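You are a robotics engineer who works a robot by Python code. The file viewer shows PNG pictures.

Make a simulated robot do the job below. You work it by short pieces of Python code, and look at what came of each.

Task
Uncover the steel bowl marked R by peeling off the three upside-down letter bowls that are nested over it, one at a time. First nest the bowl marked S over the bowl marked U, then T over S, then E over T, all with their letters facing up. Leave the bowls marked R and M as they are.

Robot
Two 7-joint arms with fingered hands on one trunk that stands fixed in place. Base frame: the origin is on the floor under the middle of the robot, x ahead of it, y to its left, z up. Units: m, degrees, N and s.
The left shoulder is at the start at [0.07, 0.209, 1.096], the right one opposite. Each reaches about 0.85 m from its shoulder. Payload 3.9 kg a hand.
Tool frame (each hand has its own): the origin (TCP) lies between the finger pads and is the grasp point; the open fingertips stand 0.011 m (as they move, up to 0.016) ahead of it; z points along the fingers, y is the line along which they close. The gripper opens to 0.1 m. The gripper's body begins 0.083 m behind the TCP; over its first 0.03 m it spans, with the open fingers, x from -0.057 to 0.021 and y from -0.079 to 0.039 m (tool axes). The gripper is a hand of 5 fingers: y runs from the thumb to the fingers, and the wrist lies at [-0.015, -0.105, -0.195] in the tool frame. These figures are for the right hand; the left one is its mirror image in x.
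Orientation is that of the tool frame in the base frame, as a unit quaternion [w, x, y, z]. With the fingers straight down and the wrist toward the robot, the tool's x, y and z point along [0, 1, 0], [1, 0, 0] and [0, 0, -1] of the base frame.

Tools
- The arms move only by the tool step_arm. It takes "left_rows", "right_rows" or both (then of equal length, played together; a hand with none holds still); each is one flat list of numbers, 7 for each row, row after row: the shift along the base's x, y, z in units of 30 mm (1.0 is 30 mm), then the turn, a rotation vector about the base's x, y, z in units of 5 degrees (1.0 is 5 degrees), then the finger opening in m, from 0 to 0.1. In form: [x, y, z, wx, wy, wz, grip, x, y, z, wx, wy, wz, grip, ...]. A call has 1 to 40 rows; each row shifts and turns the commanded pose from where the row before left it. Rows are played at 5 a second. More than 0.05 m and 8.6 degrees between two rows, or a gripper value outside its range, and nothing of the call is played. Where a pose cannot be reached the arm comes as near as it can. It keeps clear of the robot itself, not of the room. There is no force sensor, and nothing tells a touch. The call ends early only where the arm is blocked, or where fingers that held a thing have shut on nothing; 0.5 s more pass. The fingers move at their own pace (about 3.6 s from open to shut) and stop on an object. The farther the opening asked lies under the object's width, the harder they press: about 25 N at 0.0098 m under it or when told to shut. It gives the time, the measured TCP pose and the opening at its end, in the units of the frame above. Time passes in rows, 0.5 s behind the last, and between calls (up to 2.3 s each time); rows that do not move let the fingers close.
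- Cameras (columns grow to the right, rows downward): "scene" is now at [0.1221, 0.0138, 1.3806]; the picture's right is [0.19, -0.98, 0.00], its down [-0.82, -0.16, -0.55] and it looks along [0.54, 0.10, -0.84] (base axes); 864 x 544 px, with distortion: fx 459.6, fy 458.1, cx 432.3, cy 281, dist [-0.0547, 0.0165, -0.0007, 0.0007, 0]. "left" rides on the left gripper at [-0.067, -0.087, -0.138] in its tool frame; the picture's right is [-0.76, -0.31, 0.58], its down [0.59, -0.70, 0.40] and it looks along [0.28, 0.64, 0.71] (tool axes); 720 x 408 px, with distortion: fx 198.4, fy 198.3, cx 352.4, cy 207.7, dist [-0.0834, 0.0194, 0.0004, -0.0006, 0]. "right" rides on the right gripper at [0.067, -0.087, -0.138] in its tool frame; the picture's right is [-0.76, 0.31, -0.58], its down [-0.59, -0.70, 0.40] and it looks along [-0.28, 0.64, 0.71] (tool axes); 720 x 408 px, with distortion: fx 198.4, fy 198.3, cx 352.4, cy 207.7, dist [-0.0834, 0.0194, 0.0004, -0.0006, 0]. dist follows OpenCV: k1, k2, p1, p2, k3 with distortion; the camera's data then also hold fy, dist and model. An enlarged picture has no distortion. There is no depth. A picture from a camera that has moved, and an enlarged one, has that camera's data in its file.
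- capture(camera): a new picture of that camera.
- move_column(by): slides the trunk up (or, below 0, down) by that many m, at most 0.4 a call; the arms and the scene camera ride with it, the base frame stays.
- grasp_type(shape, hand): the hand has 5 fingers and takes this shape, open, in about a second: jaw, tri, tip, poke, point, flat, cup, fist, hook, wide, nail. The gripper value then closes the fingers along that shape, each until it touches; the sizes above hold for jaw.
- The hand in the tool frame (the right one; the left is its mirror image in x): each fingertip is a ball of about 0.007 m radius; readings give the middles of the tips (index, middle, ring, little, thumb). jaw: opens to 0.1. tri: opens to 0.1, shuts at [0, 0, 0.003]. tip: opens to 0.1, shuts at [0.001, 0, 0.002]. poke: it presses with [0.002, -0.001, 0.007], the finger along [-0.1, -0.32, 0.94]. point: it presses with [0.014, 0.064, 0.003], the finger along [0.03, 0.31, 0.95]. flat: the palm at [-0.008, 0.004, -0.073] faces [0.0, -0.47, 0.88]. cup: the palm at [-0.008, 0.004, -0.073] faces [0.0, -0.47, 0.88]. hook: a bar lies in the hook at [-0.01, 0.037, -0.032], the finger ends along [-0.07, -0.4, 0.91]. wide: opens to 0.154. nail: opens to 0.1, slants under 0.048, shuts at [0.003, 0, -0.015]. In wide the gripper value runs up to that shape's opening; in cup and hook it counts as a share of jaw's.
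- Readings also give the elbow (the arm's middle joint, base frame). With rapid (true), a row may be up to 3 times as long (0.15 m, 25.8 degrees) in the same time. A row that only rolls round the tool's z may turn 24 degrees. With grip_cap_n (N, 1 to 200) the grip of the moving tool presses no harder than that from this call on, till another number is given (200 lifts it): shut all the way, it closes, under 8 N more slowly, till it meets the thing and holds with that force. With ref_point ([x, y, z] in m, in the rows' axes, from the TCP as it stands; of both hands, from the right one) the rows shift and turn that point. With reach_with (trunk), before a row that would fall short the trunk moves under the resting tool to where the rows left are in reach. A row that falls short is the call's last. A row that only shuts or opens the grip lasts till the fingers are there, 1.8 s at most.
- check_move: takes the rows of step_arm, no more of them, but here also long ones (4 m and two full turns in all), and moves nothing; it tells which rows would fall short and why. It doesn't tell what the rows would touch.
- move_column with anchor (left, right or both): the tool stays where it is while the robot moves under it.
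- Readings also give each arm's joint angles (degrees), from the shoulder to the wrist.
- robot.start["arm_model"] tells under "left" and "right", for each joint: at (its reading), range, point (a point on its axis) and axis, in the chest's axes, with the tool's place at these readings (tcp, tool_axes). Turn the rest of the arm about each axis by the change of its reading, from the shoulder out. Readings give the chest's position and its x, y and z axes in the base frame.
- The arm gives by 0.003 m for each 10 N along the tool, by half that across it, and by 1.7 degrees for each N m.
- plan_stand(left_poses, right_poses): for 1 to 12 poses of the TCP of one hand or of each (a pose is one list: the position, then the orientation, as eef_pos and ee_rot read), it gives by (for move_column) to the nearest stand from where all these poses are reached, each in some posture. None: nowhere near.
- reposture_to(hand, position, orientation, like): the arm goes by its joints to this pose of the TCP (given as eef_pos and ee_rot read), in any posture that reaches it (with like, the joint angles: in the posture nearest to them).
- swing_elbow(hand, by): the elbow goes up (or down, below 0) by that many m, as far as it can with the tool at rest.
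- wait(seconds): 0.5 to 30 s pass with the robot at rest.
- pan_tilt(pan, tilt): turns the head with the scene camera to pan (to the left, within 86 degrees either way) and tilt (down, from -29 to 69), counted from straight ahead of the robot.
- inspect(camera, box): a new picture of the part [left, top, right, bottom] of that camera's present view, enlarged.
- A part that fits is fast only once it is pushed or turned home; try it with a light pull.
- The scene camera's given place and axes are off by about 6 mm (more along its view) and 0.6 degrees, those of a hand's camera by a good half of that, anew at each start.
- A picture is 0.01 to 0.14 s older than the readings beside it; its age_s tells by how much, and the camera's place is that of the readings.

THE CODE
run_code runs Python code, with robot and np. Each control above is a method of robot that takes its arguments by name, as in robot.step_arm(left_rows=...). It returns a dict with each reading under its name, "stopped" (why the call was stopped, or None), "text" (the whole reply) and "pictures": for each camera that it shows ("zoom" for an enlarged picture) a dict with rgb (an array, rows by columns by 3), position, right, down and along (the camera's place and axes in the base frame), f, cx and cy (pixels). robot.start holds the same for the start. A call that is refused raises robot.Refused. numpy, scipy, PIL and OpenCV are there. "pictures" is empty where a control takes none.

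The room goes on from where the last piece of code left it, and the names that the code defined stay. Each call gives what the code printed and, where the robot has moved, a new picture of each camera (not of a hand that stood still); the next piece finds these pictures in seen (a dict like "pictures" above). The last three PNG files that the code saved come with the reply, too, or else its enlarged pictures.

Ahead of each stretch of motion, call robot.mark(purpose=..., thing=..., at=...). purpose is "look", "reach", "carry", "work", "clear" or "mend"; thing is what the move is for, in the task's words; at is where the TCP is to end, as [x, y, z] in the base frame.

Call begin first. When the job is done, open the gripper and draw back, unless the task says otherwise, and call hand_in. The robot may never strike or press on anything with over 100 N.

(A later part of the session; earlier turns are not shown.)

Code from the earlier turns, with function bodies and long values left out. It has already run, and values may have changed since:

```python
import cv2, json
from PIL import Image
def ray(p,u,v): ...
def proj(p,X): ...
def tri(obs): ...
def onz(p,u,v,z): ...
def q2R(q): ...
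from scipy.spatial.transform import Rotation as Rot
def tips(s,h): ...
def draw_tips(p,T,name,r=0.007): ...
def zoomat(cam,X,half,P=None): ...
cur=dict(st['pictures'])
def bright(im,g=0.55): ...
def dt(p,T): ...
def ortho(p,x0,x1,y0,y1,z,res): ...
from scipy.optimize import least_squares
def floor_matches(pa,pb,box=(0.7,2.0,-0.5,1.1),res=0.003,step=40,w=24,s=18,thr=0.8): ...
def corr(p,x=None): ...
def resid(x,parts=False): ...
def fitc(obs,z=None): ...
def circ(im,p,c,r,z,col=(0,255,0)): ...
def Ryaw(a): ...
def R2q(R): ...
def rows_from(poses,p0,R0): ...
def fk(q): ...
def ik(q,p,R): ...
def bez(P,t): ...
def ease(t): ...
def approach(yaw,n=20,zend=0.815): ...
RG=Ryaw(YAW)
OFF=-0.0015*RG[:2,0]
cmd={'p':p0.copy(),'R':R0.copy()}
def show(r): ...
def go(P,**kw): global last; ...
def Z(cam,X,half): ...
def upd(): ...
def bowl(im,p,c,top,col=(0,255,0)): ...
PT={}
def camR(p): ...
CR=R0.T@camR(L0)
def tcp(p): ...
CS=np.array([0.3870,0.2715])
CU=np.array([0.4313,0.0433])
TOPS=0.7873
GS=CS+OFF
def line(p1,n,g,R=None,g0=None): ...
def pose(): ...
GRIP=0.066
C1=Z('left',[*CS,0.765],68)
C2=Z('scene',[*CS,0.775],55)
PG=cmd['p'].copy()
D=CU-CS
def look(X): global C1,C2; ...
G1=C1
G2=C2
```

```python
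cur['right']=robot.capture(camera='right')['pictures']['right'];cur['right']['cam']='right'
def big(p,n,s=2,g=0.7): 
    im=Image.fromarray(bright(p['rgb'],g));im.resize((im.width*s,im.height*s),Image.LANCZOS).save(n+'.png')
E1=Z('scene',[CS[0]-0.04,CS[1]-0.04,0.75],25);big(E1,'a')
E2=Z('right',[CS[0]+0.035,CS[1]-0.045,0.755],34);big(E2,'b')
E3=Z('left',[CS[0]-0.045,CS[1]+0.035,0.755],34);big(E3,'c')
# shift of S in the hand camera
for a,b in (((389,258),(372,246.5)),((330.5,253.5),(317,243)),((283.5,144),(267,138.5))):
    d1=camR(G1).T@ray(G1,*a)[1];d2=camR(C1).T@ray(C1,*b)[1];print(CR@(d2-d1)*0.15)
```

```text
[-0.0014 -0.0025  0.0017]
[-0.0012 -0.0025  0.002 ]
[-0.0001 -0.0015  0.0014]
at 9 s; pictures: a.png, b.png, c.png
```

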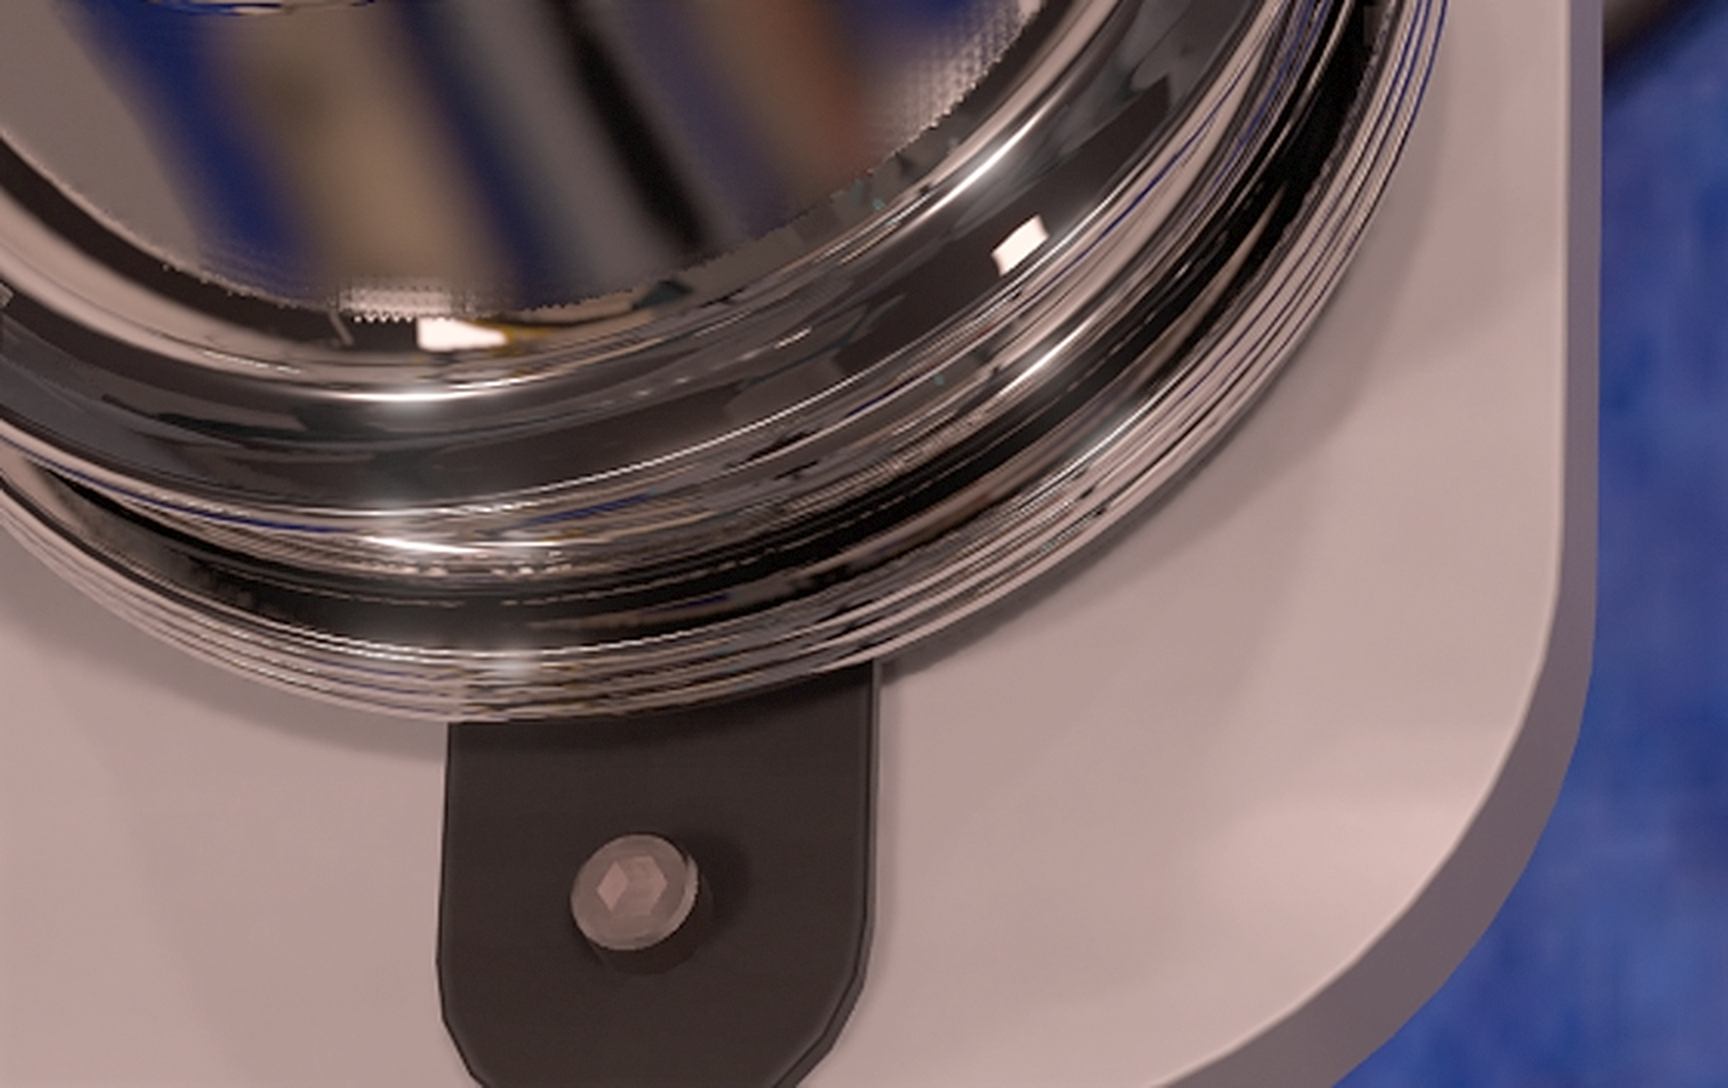

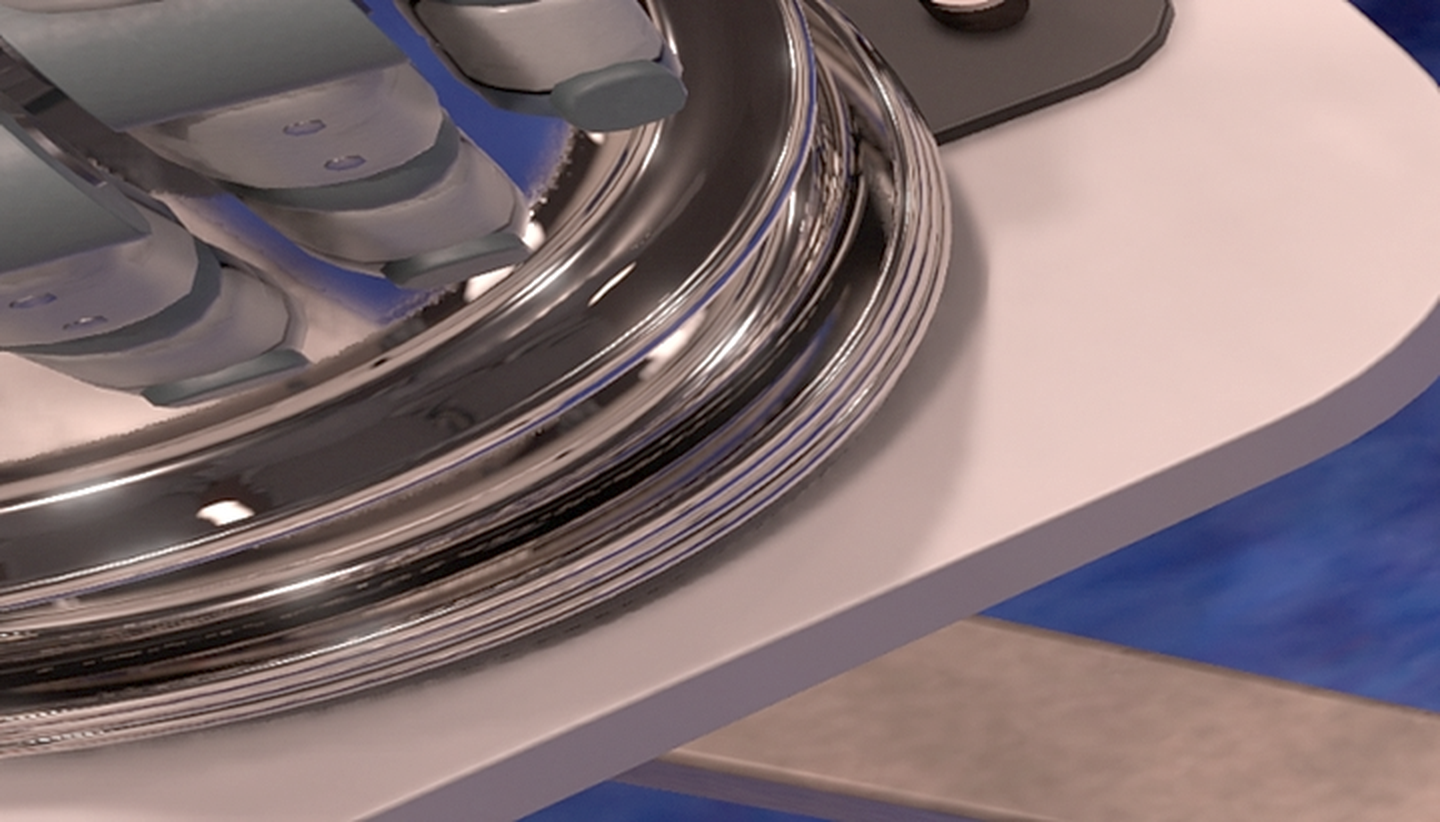

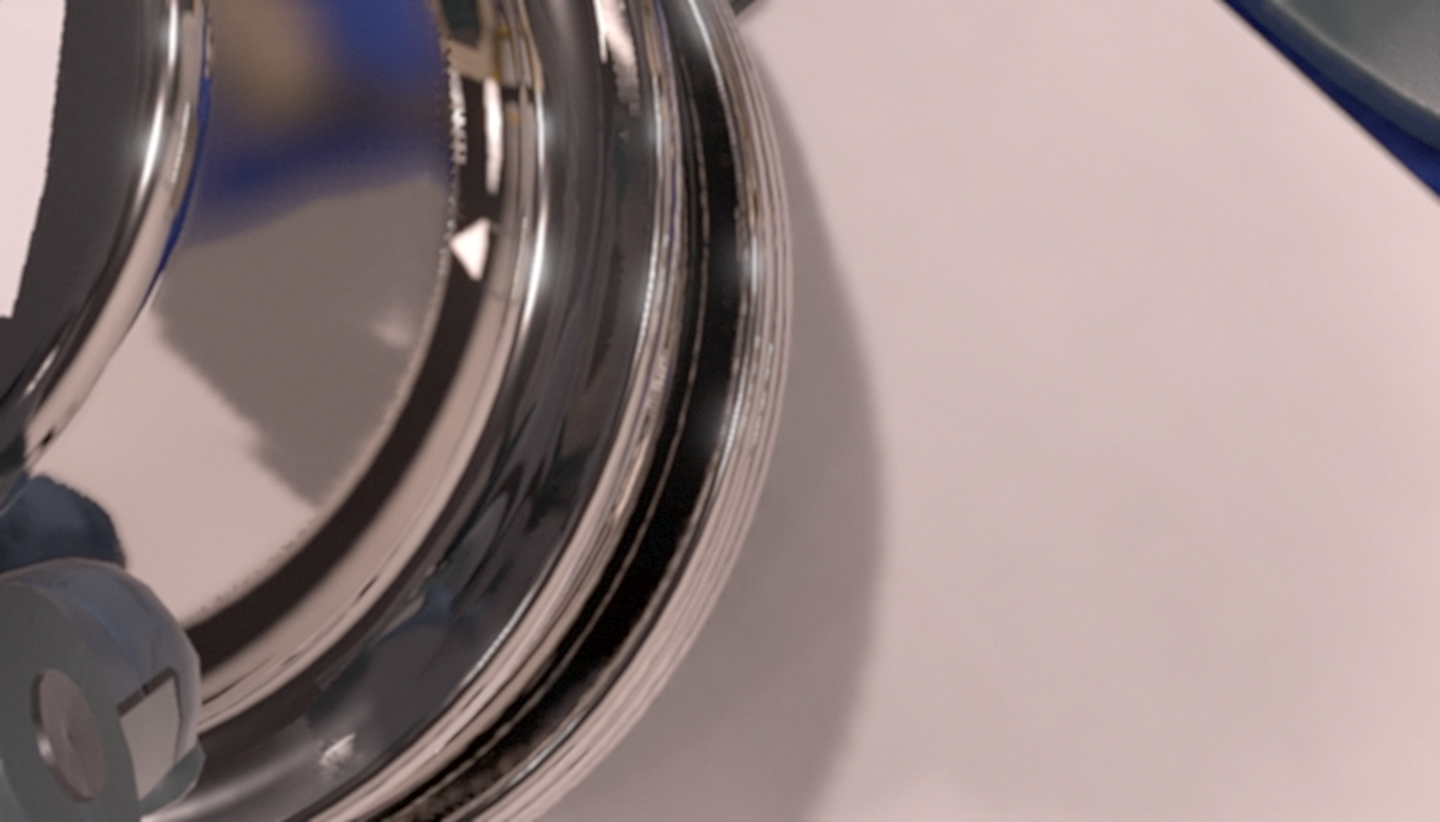

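```python
def T2(*o): return tri([(corr(p),u,v) for p,u,v in o])
print('before',T2((G1,389,258),(G2,332,276)),T2((G1,330.5,253.5),(G2,377,232)),T2((G1,346,177),(G2,425,270)))
print('after',T2((C1,372,246.5),(C2,315,248)),T2((C1,317,243),(C2,357,206)),T2((C1,327.5,170),(C2,401,238)))
print(PT['s3'],PT['s4'])
E4=Z('right',[CS[0]+0.02,CS[1]-0.02,0.775],70)
for p,n in ((C1,'a'),(C2,'b'),(E4,'c')):
    im=bright(p['rgb'],0.7).copy();bowl(im,p,CS,TOPS+0.023);im=Image.fromarray(im);im.resize((im.width*2,im.height*2),Image.LANCZOS).save(n+'.png')
```

```text
before (array([0.3675, 0.3001, 0.7878]), [0.0003, 0.0003]) (array([0.3843, 0.2929, 0.7873]), [0.0004, 0.0004]) (array([0.3753, 0.2743, 0.7872]), [0.0004, 0.0004])
after (array([0.3664, 0.3011, 0.8104]), [0.0, 0.0]) (array([0.3833, 0.2942, 0.81  ]), [0.0, 0.0]) (array([0.3745, 0.2755, 0.8118]), [0.0001, 0.0001])
[0.3672 0.2985 0.787 ] [0.3835 0.2917 0.7872]
at 9 s; pictures: a.png, b.png, c.png
```

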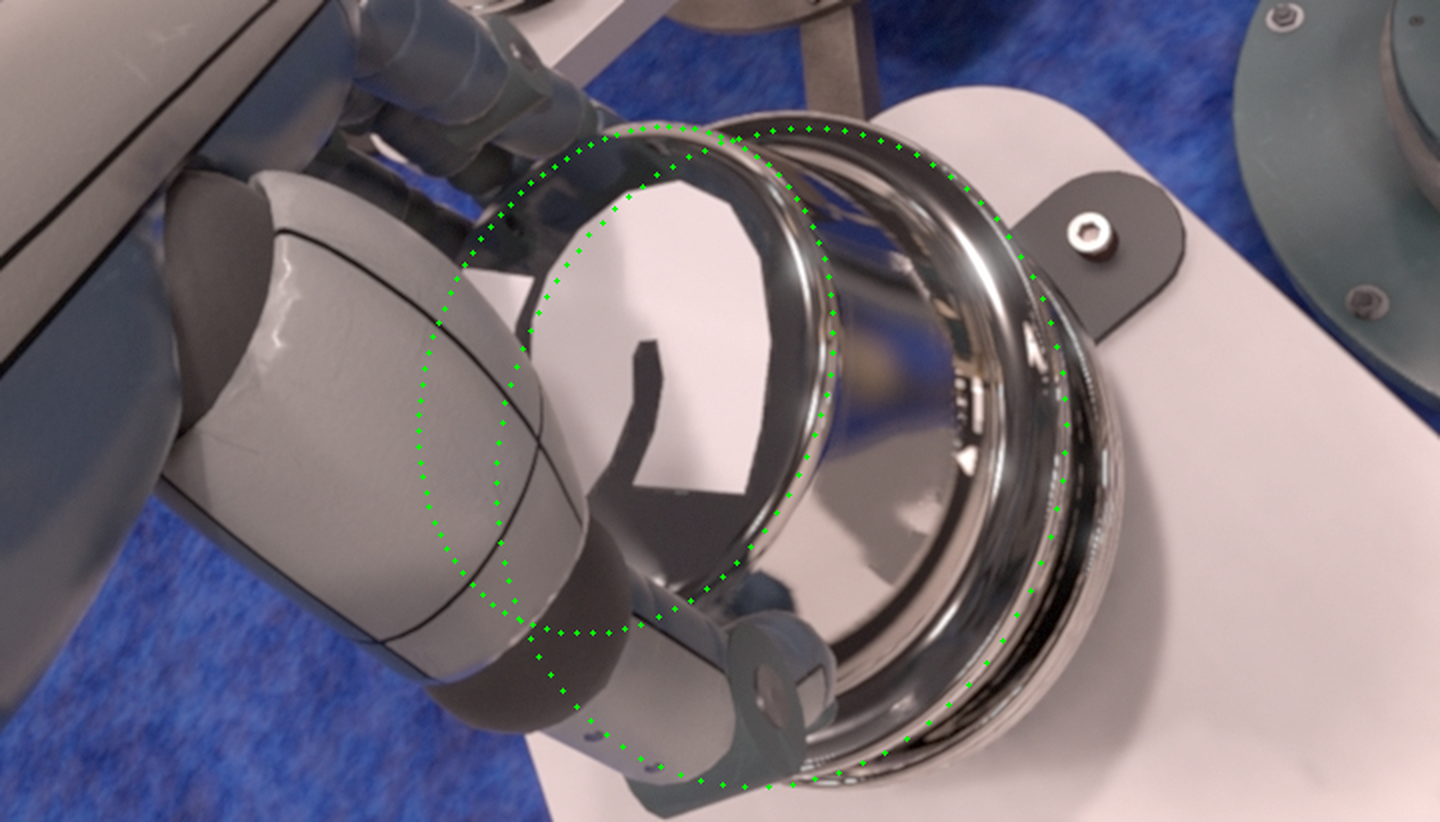

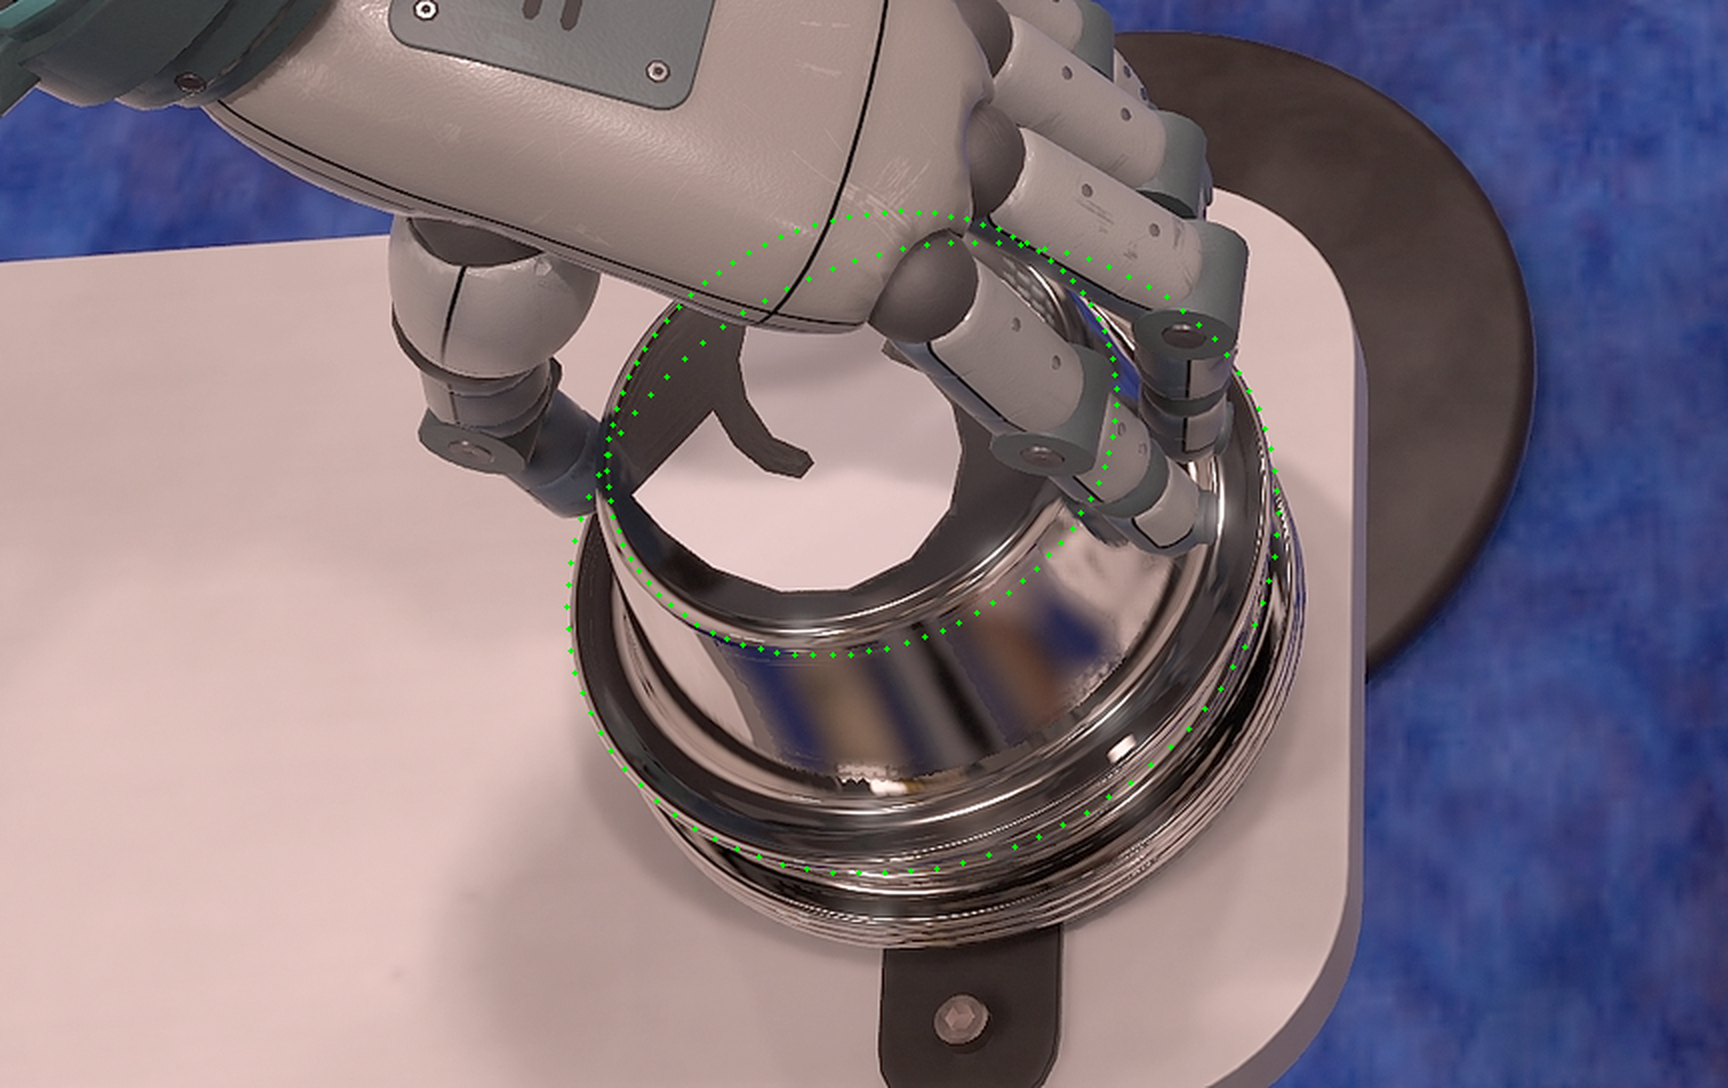

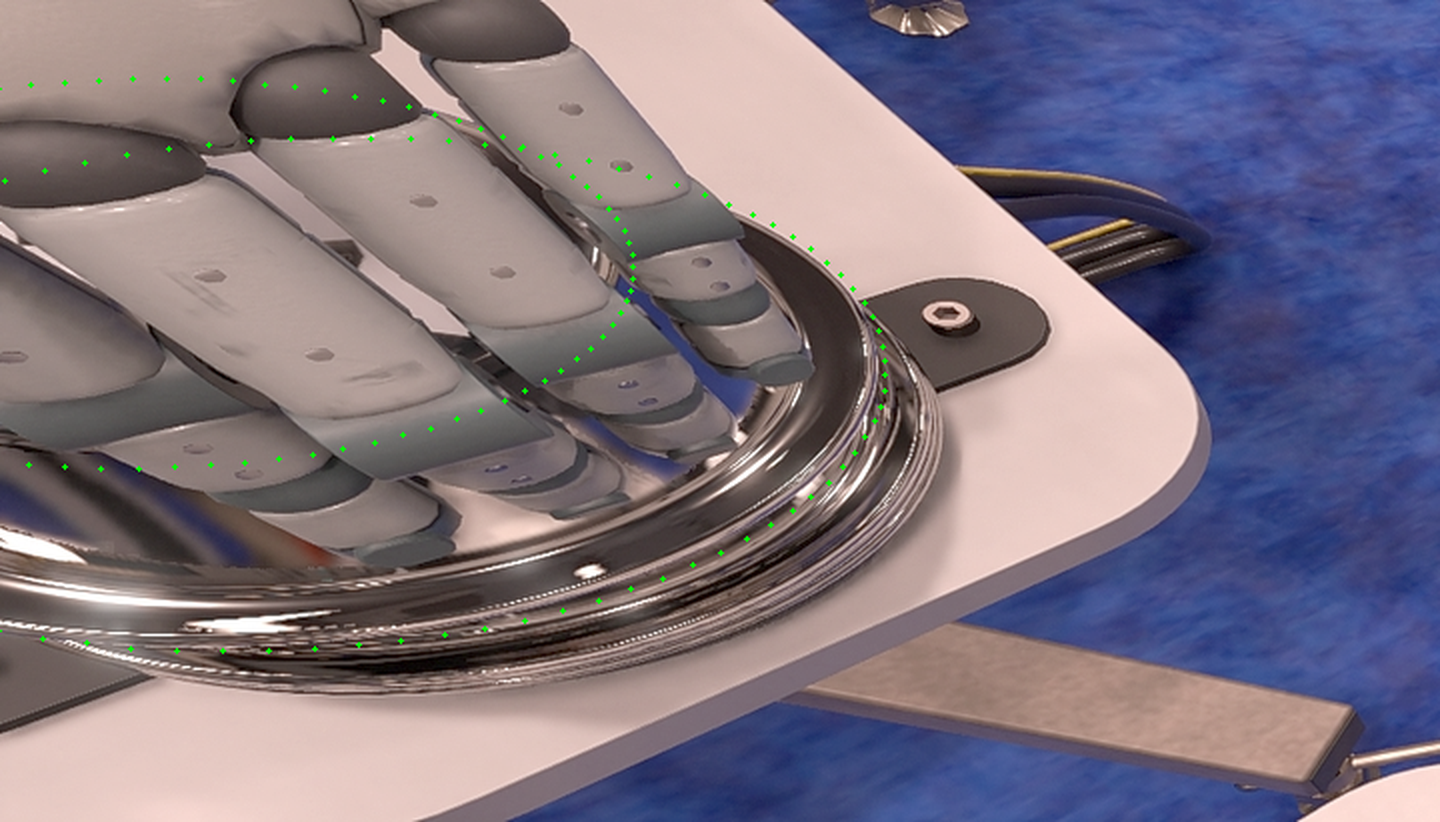

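```python
def arc(a,b,zc1,zc2,ztop,n,g,Ra=None,Rb=None):
    a=np.array(a,float);b=np.array(b,float);Ra=cmd['R'] if Ra is None else Ra;Rb=Ra if Rb is None else Rb
    A=np.array([a[0],a[1],max(zc1,a[2])]);B=np.array([b[0],b[1],max(zc2,b[2])]);d=(b-a)*[1,1,0]
    At=np.array([a[0],a[1],ztop]);Bt=np.array([b[0],b[1],ztop]);M=(At+Bt)/2
    ts=np.linspace(0,1,60)[1:]
    pts=[a]+[a+(A-a)*t for t in ts]+[bez([A,At,At+0.15*d,M],t) for t in ts]+[bez([M,Bt-0.15*d,Bt,B],t) for t in ts]+[B+(b-B)*t for t in ts]
    pts=np.array(pts);s=np.r_[0,np.cumsum(np.linalg.norm(np.diff(pts,axis=0)*[1,1,1.8],axis=1)+1e-9)];out=[]
    dR=Rot.from_matrix(Rb@Ra.T).as_rotvec()
    for i in range(1,n+1):
        u=(0.75*ease(i/n)+0.25*i/n)*s[-1];p=np.array([np.interp(u,s,pts[:,k]) for k in range(3)])
        f=np.clip((p-a)@d/(d@d),0,1)
        out.append((p,Rot.from_rotvec(dR*f).as_matrix()@Ra,g))
    return out
# level the bowl on the way: raise the thumb side by 2.5 degrees
RL=Rot.from_rotvec(RG[:,0]*np.radians(2.5)).as_matrix()@RG
print('thumb dz',(RL@[0,-0.05,0])[2])
P=arc(cmd['p'],[PG[0]+D[0],PG[1]+D[1],0.823],0.828,0.828,0.848,15,GRIP,Rb=RL)
print(np.array([p[0] for p in P]))
c=robot.check_move(left_rows=rows_from(P+[(P[-1][0]-[0,0,0.062],RL,GRIP)],cmd['p'],cmd['R']))['text'];print(c)
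if c.startswith('every row'):
    r=go(P,grip_cap_n=15);pose();look([*CU,0.795])
```

```text
thumb dz 0.0021809693682668
[[0.386  0.2727 0.8016]
 [0.386  0.2727 0.8092]
 [0.386  0.2727 0.8196]
 [0.3862 0.2721 0.8325]
 [0.3892 0.2561 0.8435]
 [0.3947 0.2279 0.8471]
 [0.4007 0.1972 0.8479]
 [0.4067 0.166  0.848 ]
 [0.4127 0.1353 0.848 ]
 [0.4183 0.1063 0.8477]
 [0.4234 0.08   0.8464]
 [0.4276 0.0583 0.8427]
 [0.4299 0.0465 0.8351]
 [0.4303 0.0445 0.8276]
 [0.4303 0.0445 0.823 ]]
every row is in reach
left fingertips at the last pose, as now bent (base frame): [[0.432, -0.004, 0.756], [0.449, -0.001, 0.754], [0.465, 0.004, 0.758], [0.481, 0.006, 0.775], [0.422, 0.091, 0.759]]
stopped None
time_s 12.5
left_eef_pos [0.4302, 0.0443, 0.8209]
left_ee_rot [-0.021, 0.996, 0.087, 0.0]
left_opening 0.0824
left_fingertips [[-0.0062, 0.0479, 0.0014], [0.0104, 0.0481, 0.0039], [0.0274, 0.0431, -0.0006], [0.043, 0.0425, -0.0157], [-0.0014, -0.0465, 0.0033]]
left_joint angles [145.1, -8.3, 7.6, 119.0, 85.1, -41.5, -124.5]
left_elbow [0.2563, 0.1633, 1.3127]
chest position [-0.001, 0.0006, 1.0955]
rot err [-0.0647 -0.224  -0.0204] pos err [-0.0001 -0.0002 -0.0021]
cam tcp [0.4295 0.0426 0.8213] err [-0.0008 -0.002  -0.0017] [-0.0589 -0.064   0.1227]
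at 12 s; pictures: scene, left, a.png, b.png
```

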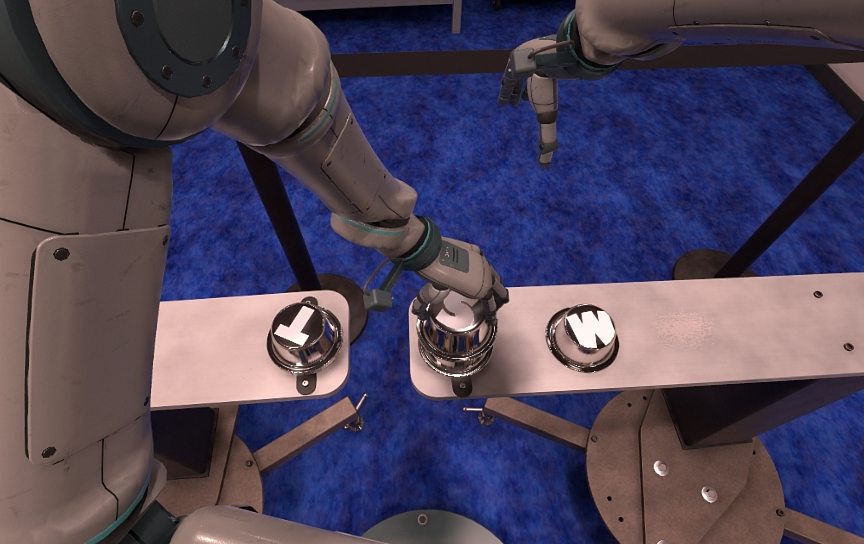

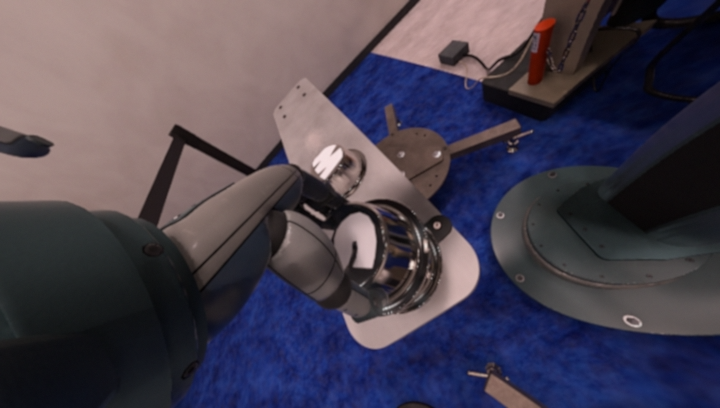

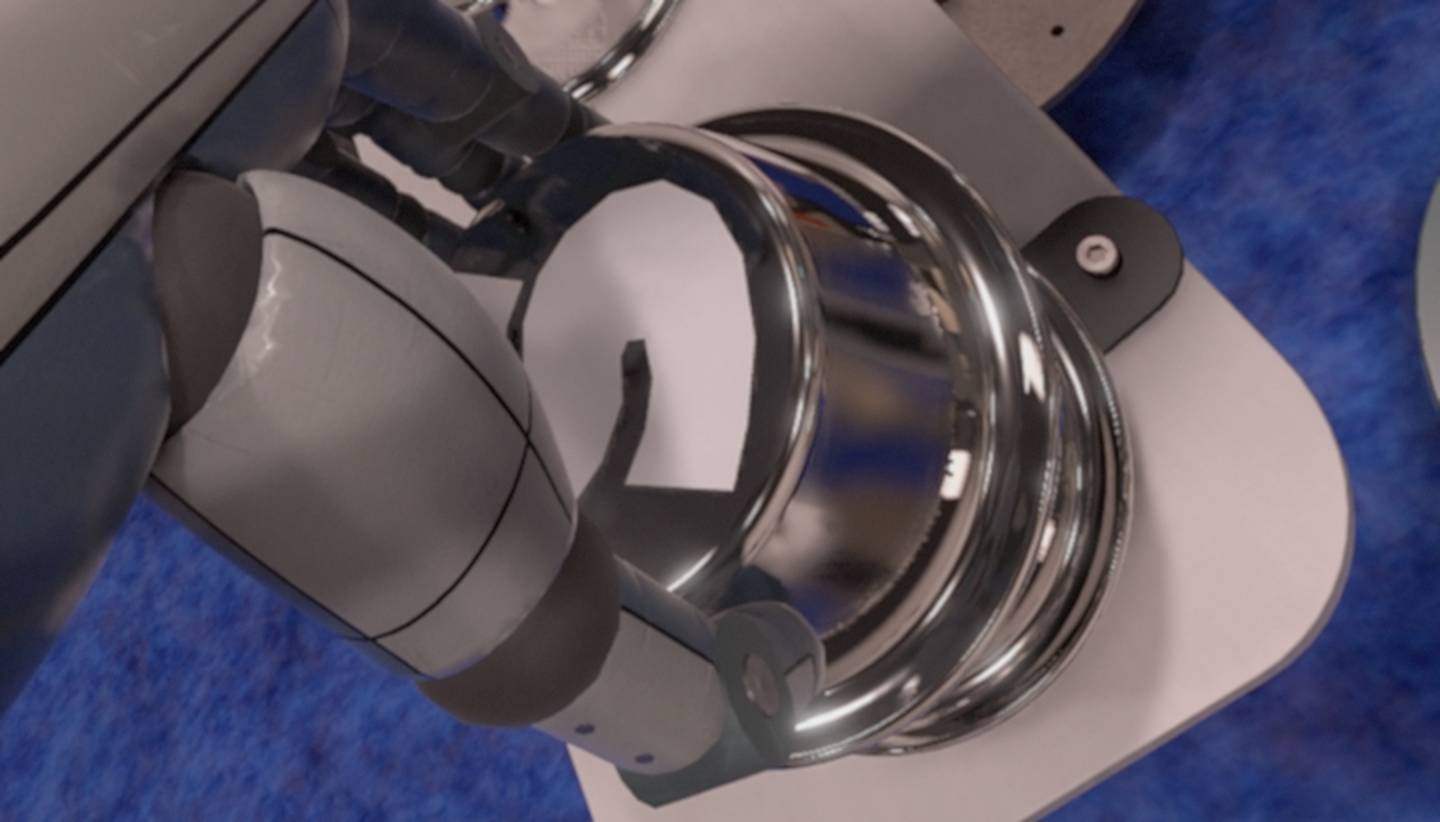

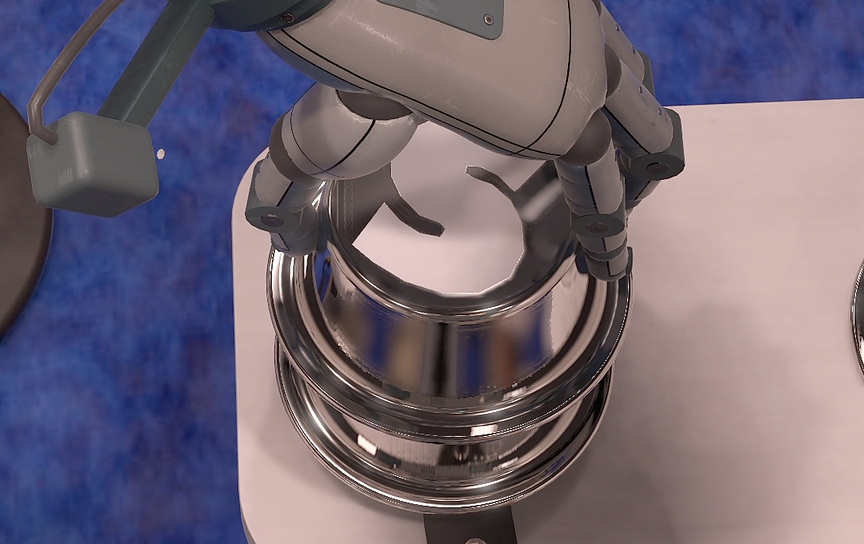

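```python
def fit3(obs,c0,tops=(),R=0.0585):
    def frame(x): return Rot.from_rotvec([x[3],x[4],0]).as_matrix()
    def f(x):
        n=frame(x)[:,2];out=[]
        for lst,c,rr in ((obs,x[:3],R),(tops,x[:3]+0.041*n,0.0398)):
            for p,u,v in lst:
                o,d=ray(corr(p),u,v);X=o+d*((c-o)@n)/(d@n);out.append(np.linalg.norm(X-c)-rr)
        return out
    s=least_squares(f,[*c0,0,0]);print('flange centre',s.x[:3],'tilt about x,y',np.degrees(s.x[3:]),'res mm',np.round(s.fun*1000,1));return s.x
def drawfit(p,x):
    im=bright(p['rgb'],0.7).copy();im=cv2.resize(im,None,fx=2,fy=2,interpolation=cv2.INTER_CUBIC);Rm=Rot.from_rotvec([x[3],x[4],0]).as_matrix();t=np.linspace(0,2*np.pi,80)
    for rr,h in ((0.0585,0),(0.0398,0.041)):
        Pn=np.stack([rr*np.cos(t),rr*np.sin(t),np.full(80,h)],1)@Rm.T+x[:3]
        for u,v in proj(corr(p),Pn): cv2.circle(im,(int(round(2*u)),int(round(2*v))),2,(0,255,0),-1)
    return Image.fromarray(im)
obs=[(C1,u/2,v/2) for u,v in [(790,102),(900,128),(980,200),(1030,280),(800,767)]]+[(C2,u,v) for u,v in [(266,292),(300,378),(380,430),(460,443),(620,345),(633,295)]]
x=fit3(obs,[*CU,0.79],tops=[(C1,322,61),(C1,413,175)])
print(T2((C1,367,245.5),(C2,352,244)),T2((C1,312.5,242),(C2,385,201)),T2((C1,322,169.5),(C2,439,236)),T2((C1,261,140),(C2,515,192)))
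E4=Z('right',[CU[0],CU[1],0.79],75)
drawfit(C1,x).save('a.png');drawfit(C2,x).save('b.png');drawfit(E4,x).save('c.png')
```

```text
flange centre [0.4287 0.044  0.7953] tilt about x,y [-3.8468  1.5961] res mm [-0.5  0.6 -0.1  0.1 -0.7 -0.1  0.3 -0.5 -0.1 -0.1 -0.4  0.   0.2]
(array([0.4106, 0.0722, 0.8367]), [0.0005, 0.0005]) (array([0.4275, 0.0654, 0.8357]), [0.0006, 0.0006]) (array([0.418 , 0.0472, 0.8379]), [0.0004, 0.0004]) (array([0.4383, 0.0274, 0.8368]), [0.0003, 0.0003])
at 12 s; pictures: a.png, b.png, c.png
```

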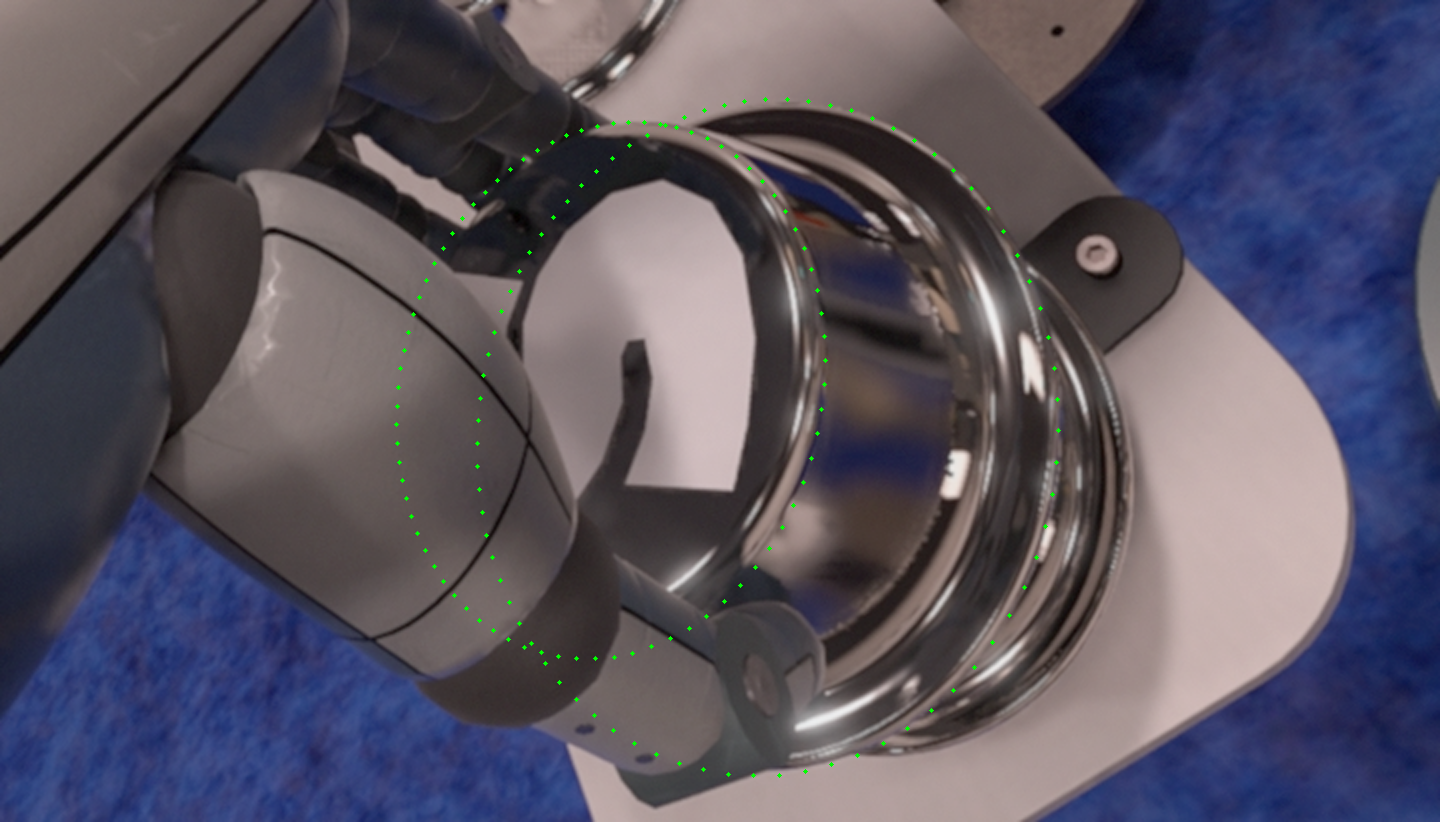

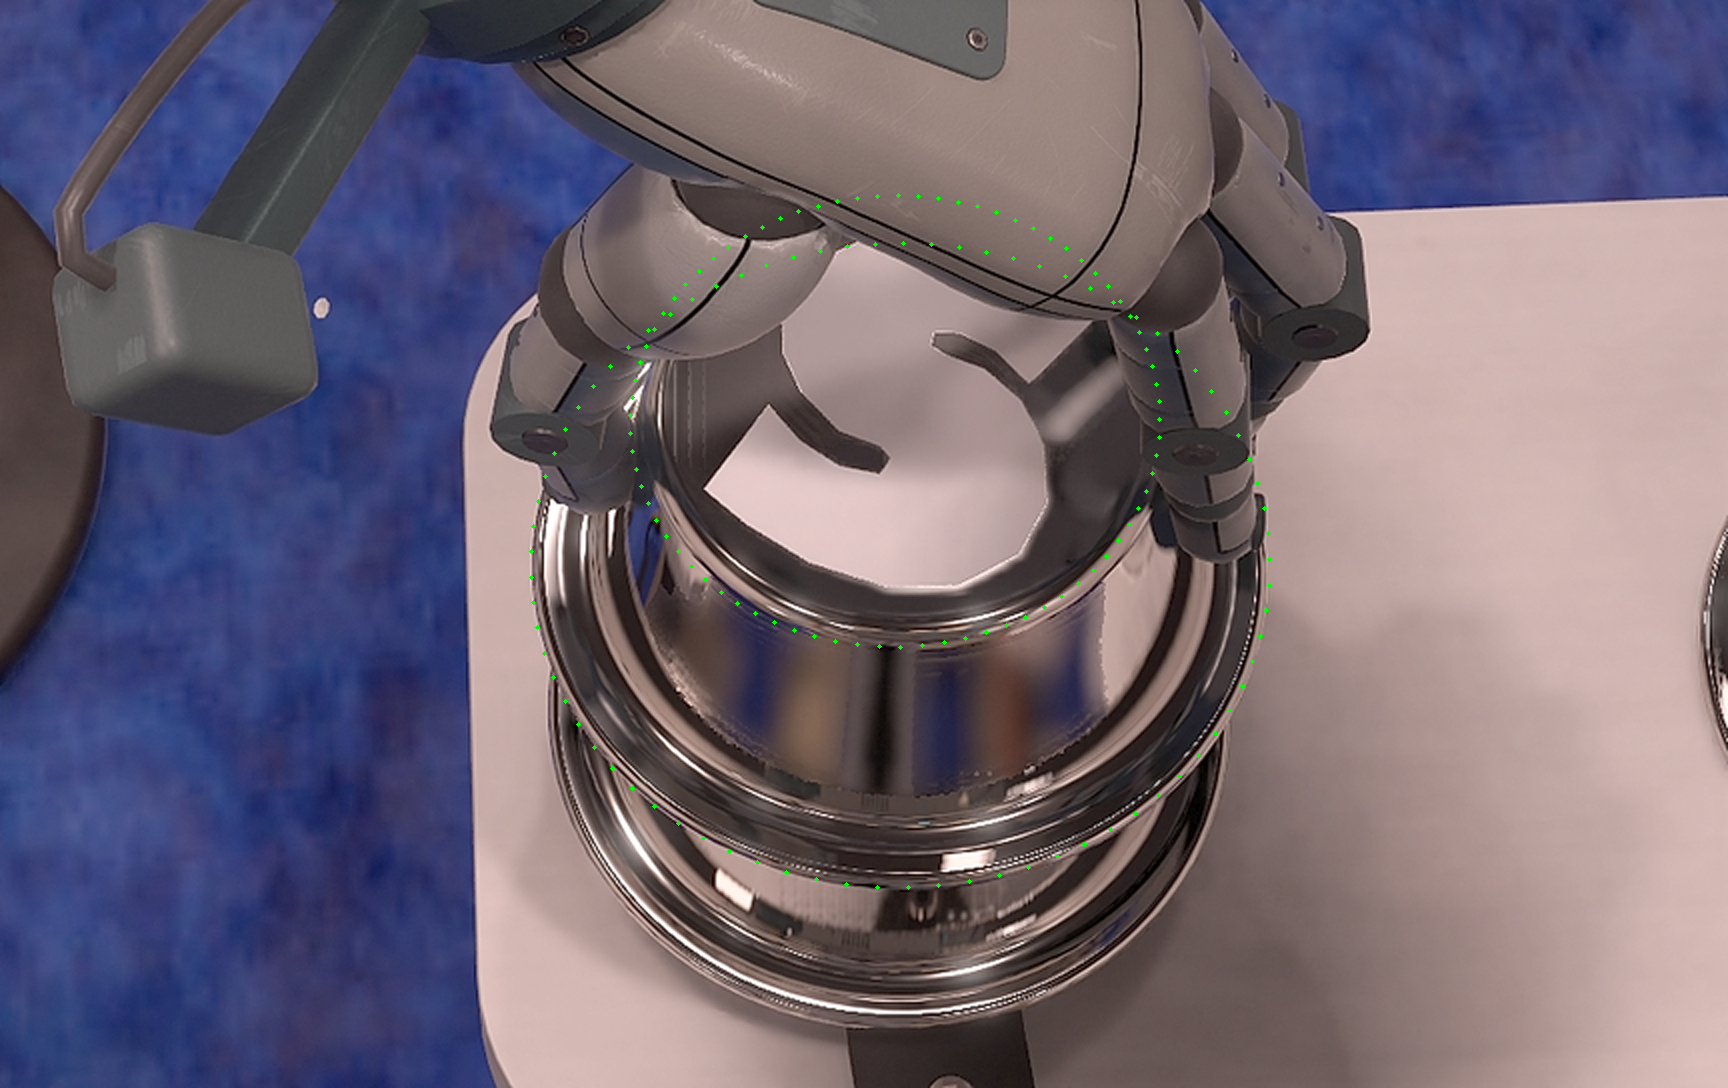

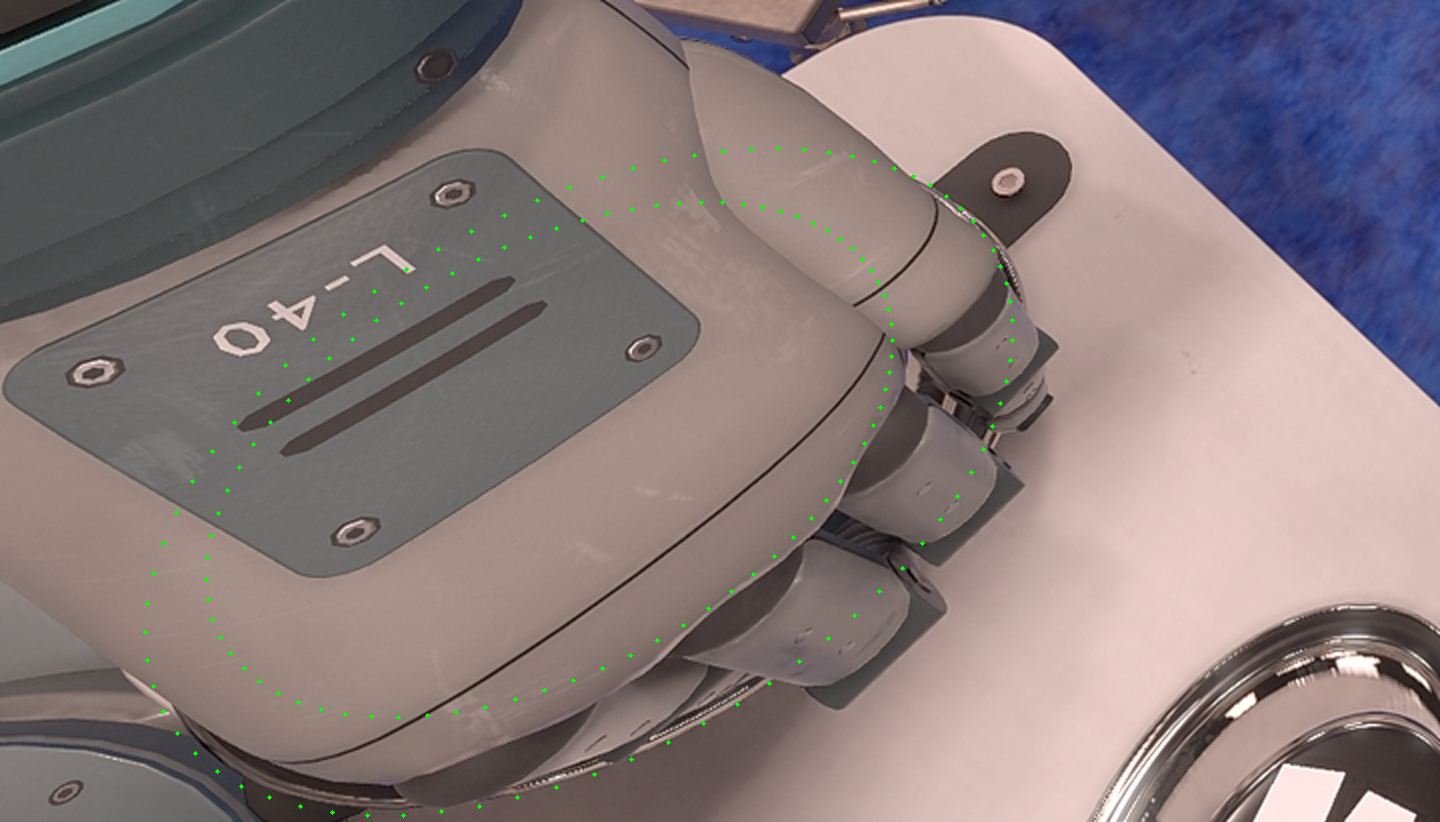

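```python
def fitxy(obs,z,R=0.0585):
    f=lambda x:[np.linalg.norm(onz(corr(p),u,v,z)[:2]-x)-R for p,u,v in obs]
    s=least_squares(f,CU);return s.x,np.round(s.fun*1000,1)
print('U in this picture',fitxy([(C2,274,355),(C2,612,385),(C2,450,513),(C2,320,462),(C2,570,464)],0.7343))
RP=Rot.from_rotvec(np.radians([2.0,-2.3,0])).as_matrix()@RL
def lower(dxy,z1,R1,n,g,k=3):
    a=cmd['p'].copy();Ra=cmd['R'];dR=Rot.from_matrix(R1@Ra.T).as_rotvec();out=[]
    for i in range(1,n+1):
        f=min(1,i/k);s=ease((i/n)**0.8)
        out.append((np.array([a[0]+dxy[0]*f,a[1]+dxy[1]*f,a[2]+(z1-a[2])*s]),Rot.from_rotvec(dR*f).as_matrix()@Ra,g))
    return out
P=lower([0.0012,-0.0015],0.7655,RP,10,GRIP)
c=robot.check_move(left_rows=rows_from(P,cmd['p'],cmd['R']))['text'];print(c)
if c.startswith('every row'):
    robot.mark(purpose='carry',thing='bowl marked S',at=[float(v) for v in P[-1][0]])
    r=go(P);pose();look([*CU,0.76])
```

```text
U in this picture (array([0.4314, 0.0436]), array([-0.4, -0.1,  0.1,  0.2, -0.2]))
every row is in reach
left fingertips at the last pose, as now bent (base frame): [[0.434, -0.006, 0.759], [0.451, -0.003, 0.758], [0.466, 0.005, 0.763], [0.481, 0.006, 0.779], [0.423, 0.089, 0.765]]
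stopped None
time_s 14.9
left_eef_pos [0.4324, 0.0408, 0.7663]
left_ee_rot [-0.038, 0.995, 0.086, 0.022]
left_opening 0.0812
left_fingertips [[-0.0062, 0.0479, 0.0014], [0.0108, 0.0469, 0.0033], [0.0274, 0.0431, -0.0006], [0.043, 0.0425, -0.0157], [-0.0008, -0.0472, 0.0033]]
left_joint angles [135.4, -7.7, 9.2, 116.4, 93.4, -33.0, -141.0]
left_elbow [0.2898, 0.1652, 1.2785]
chest position [-0.0013, -0.0003, 1.0955]
rot err [ 0.1021 -0.2603 -0.1857] pos err [ 0.0009 -0.0022  0.0008]
cam tcp [0.4311 0.0399 0.7653] err [-0.0004 -0.0031 -0.0002] [-0.0409 -0.1146 -0.1052]
at 15 s; pictures: scene, left, a.png, b.png
```

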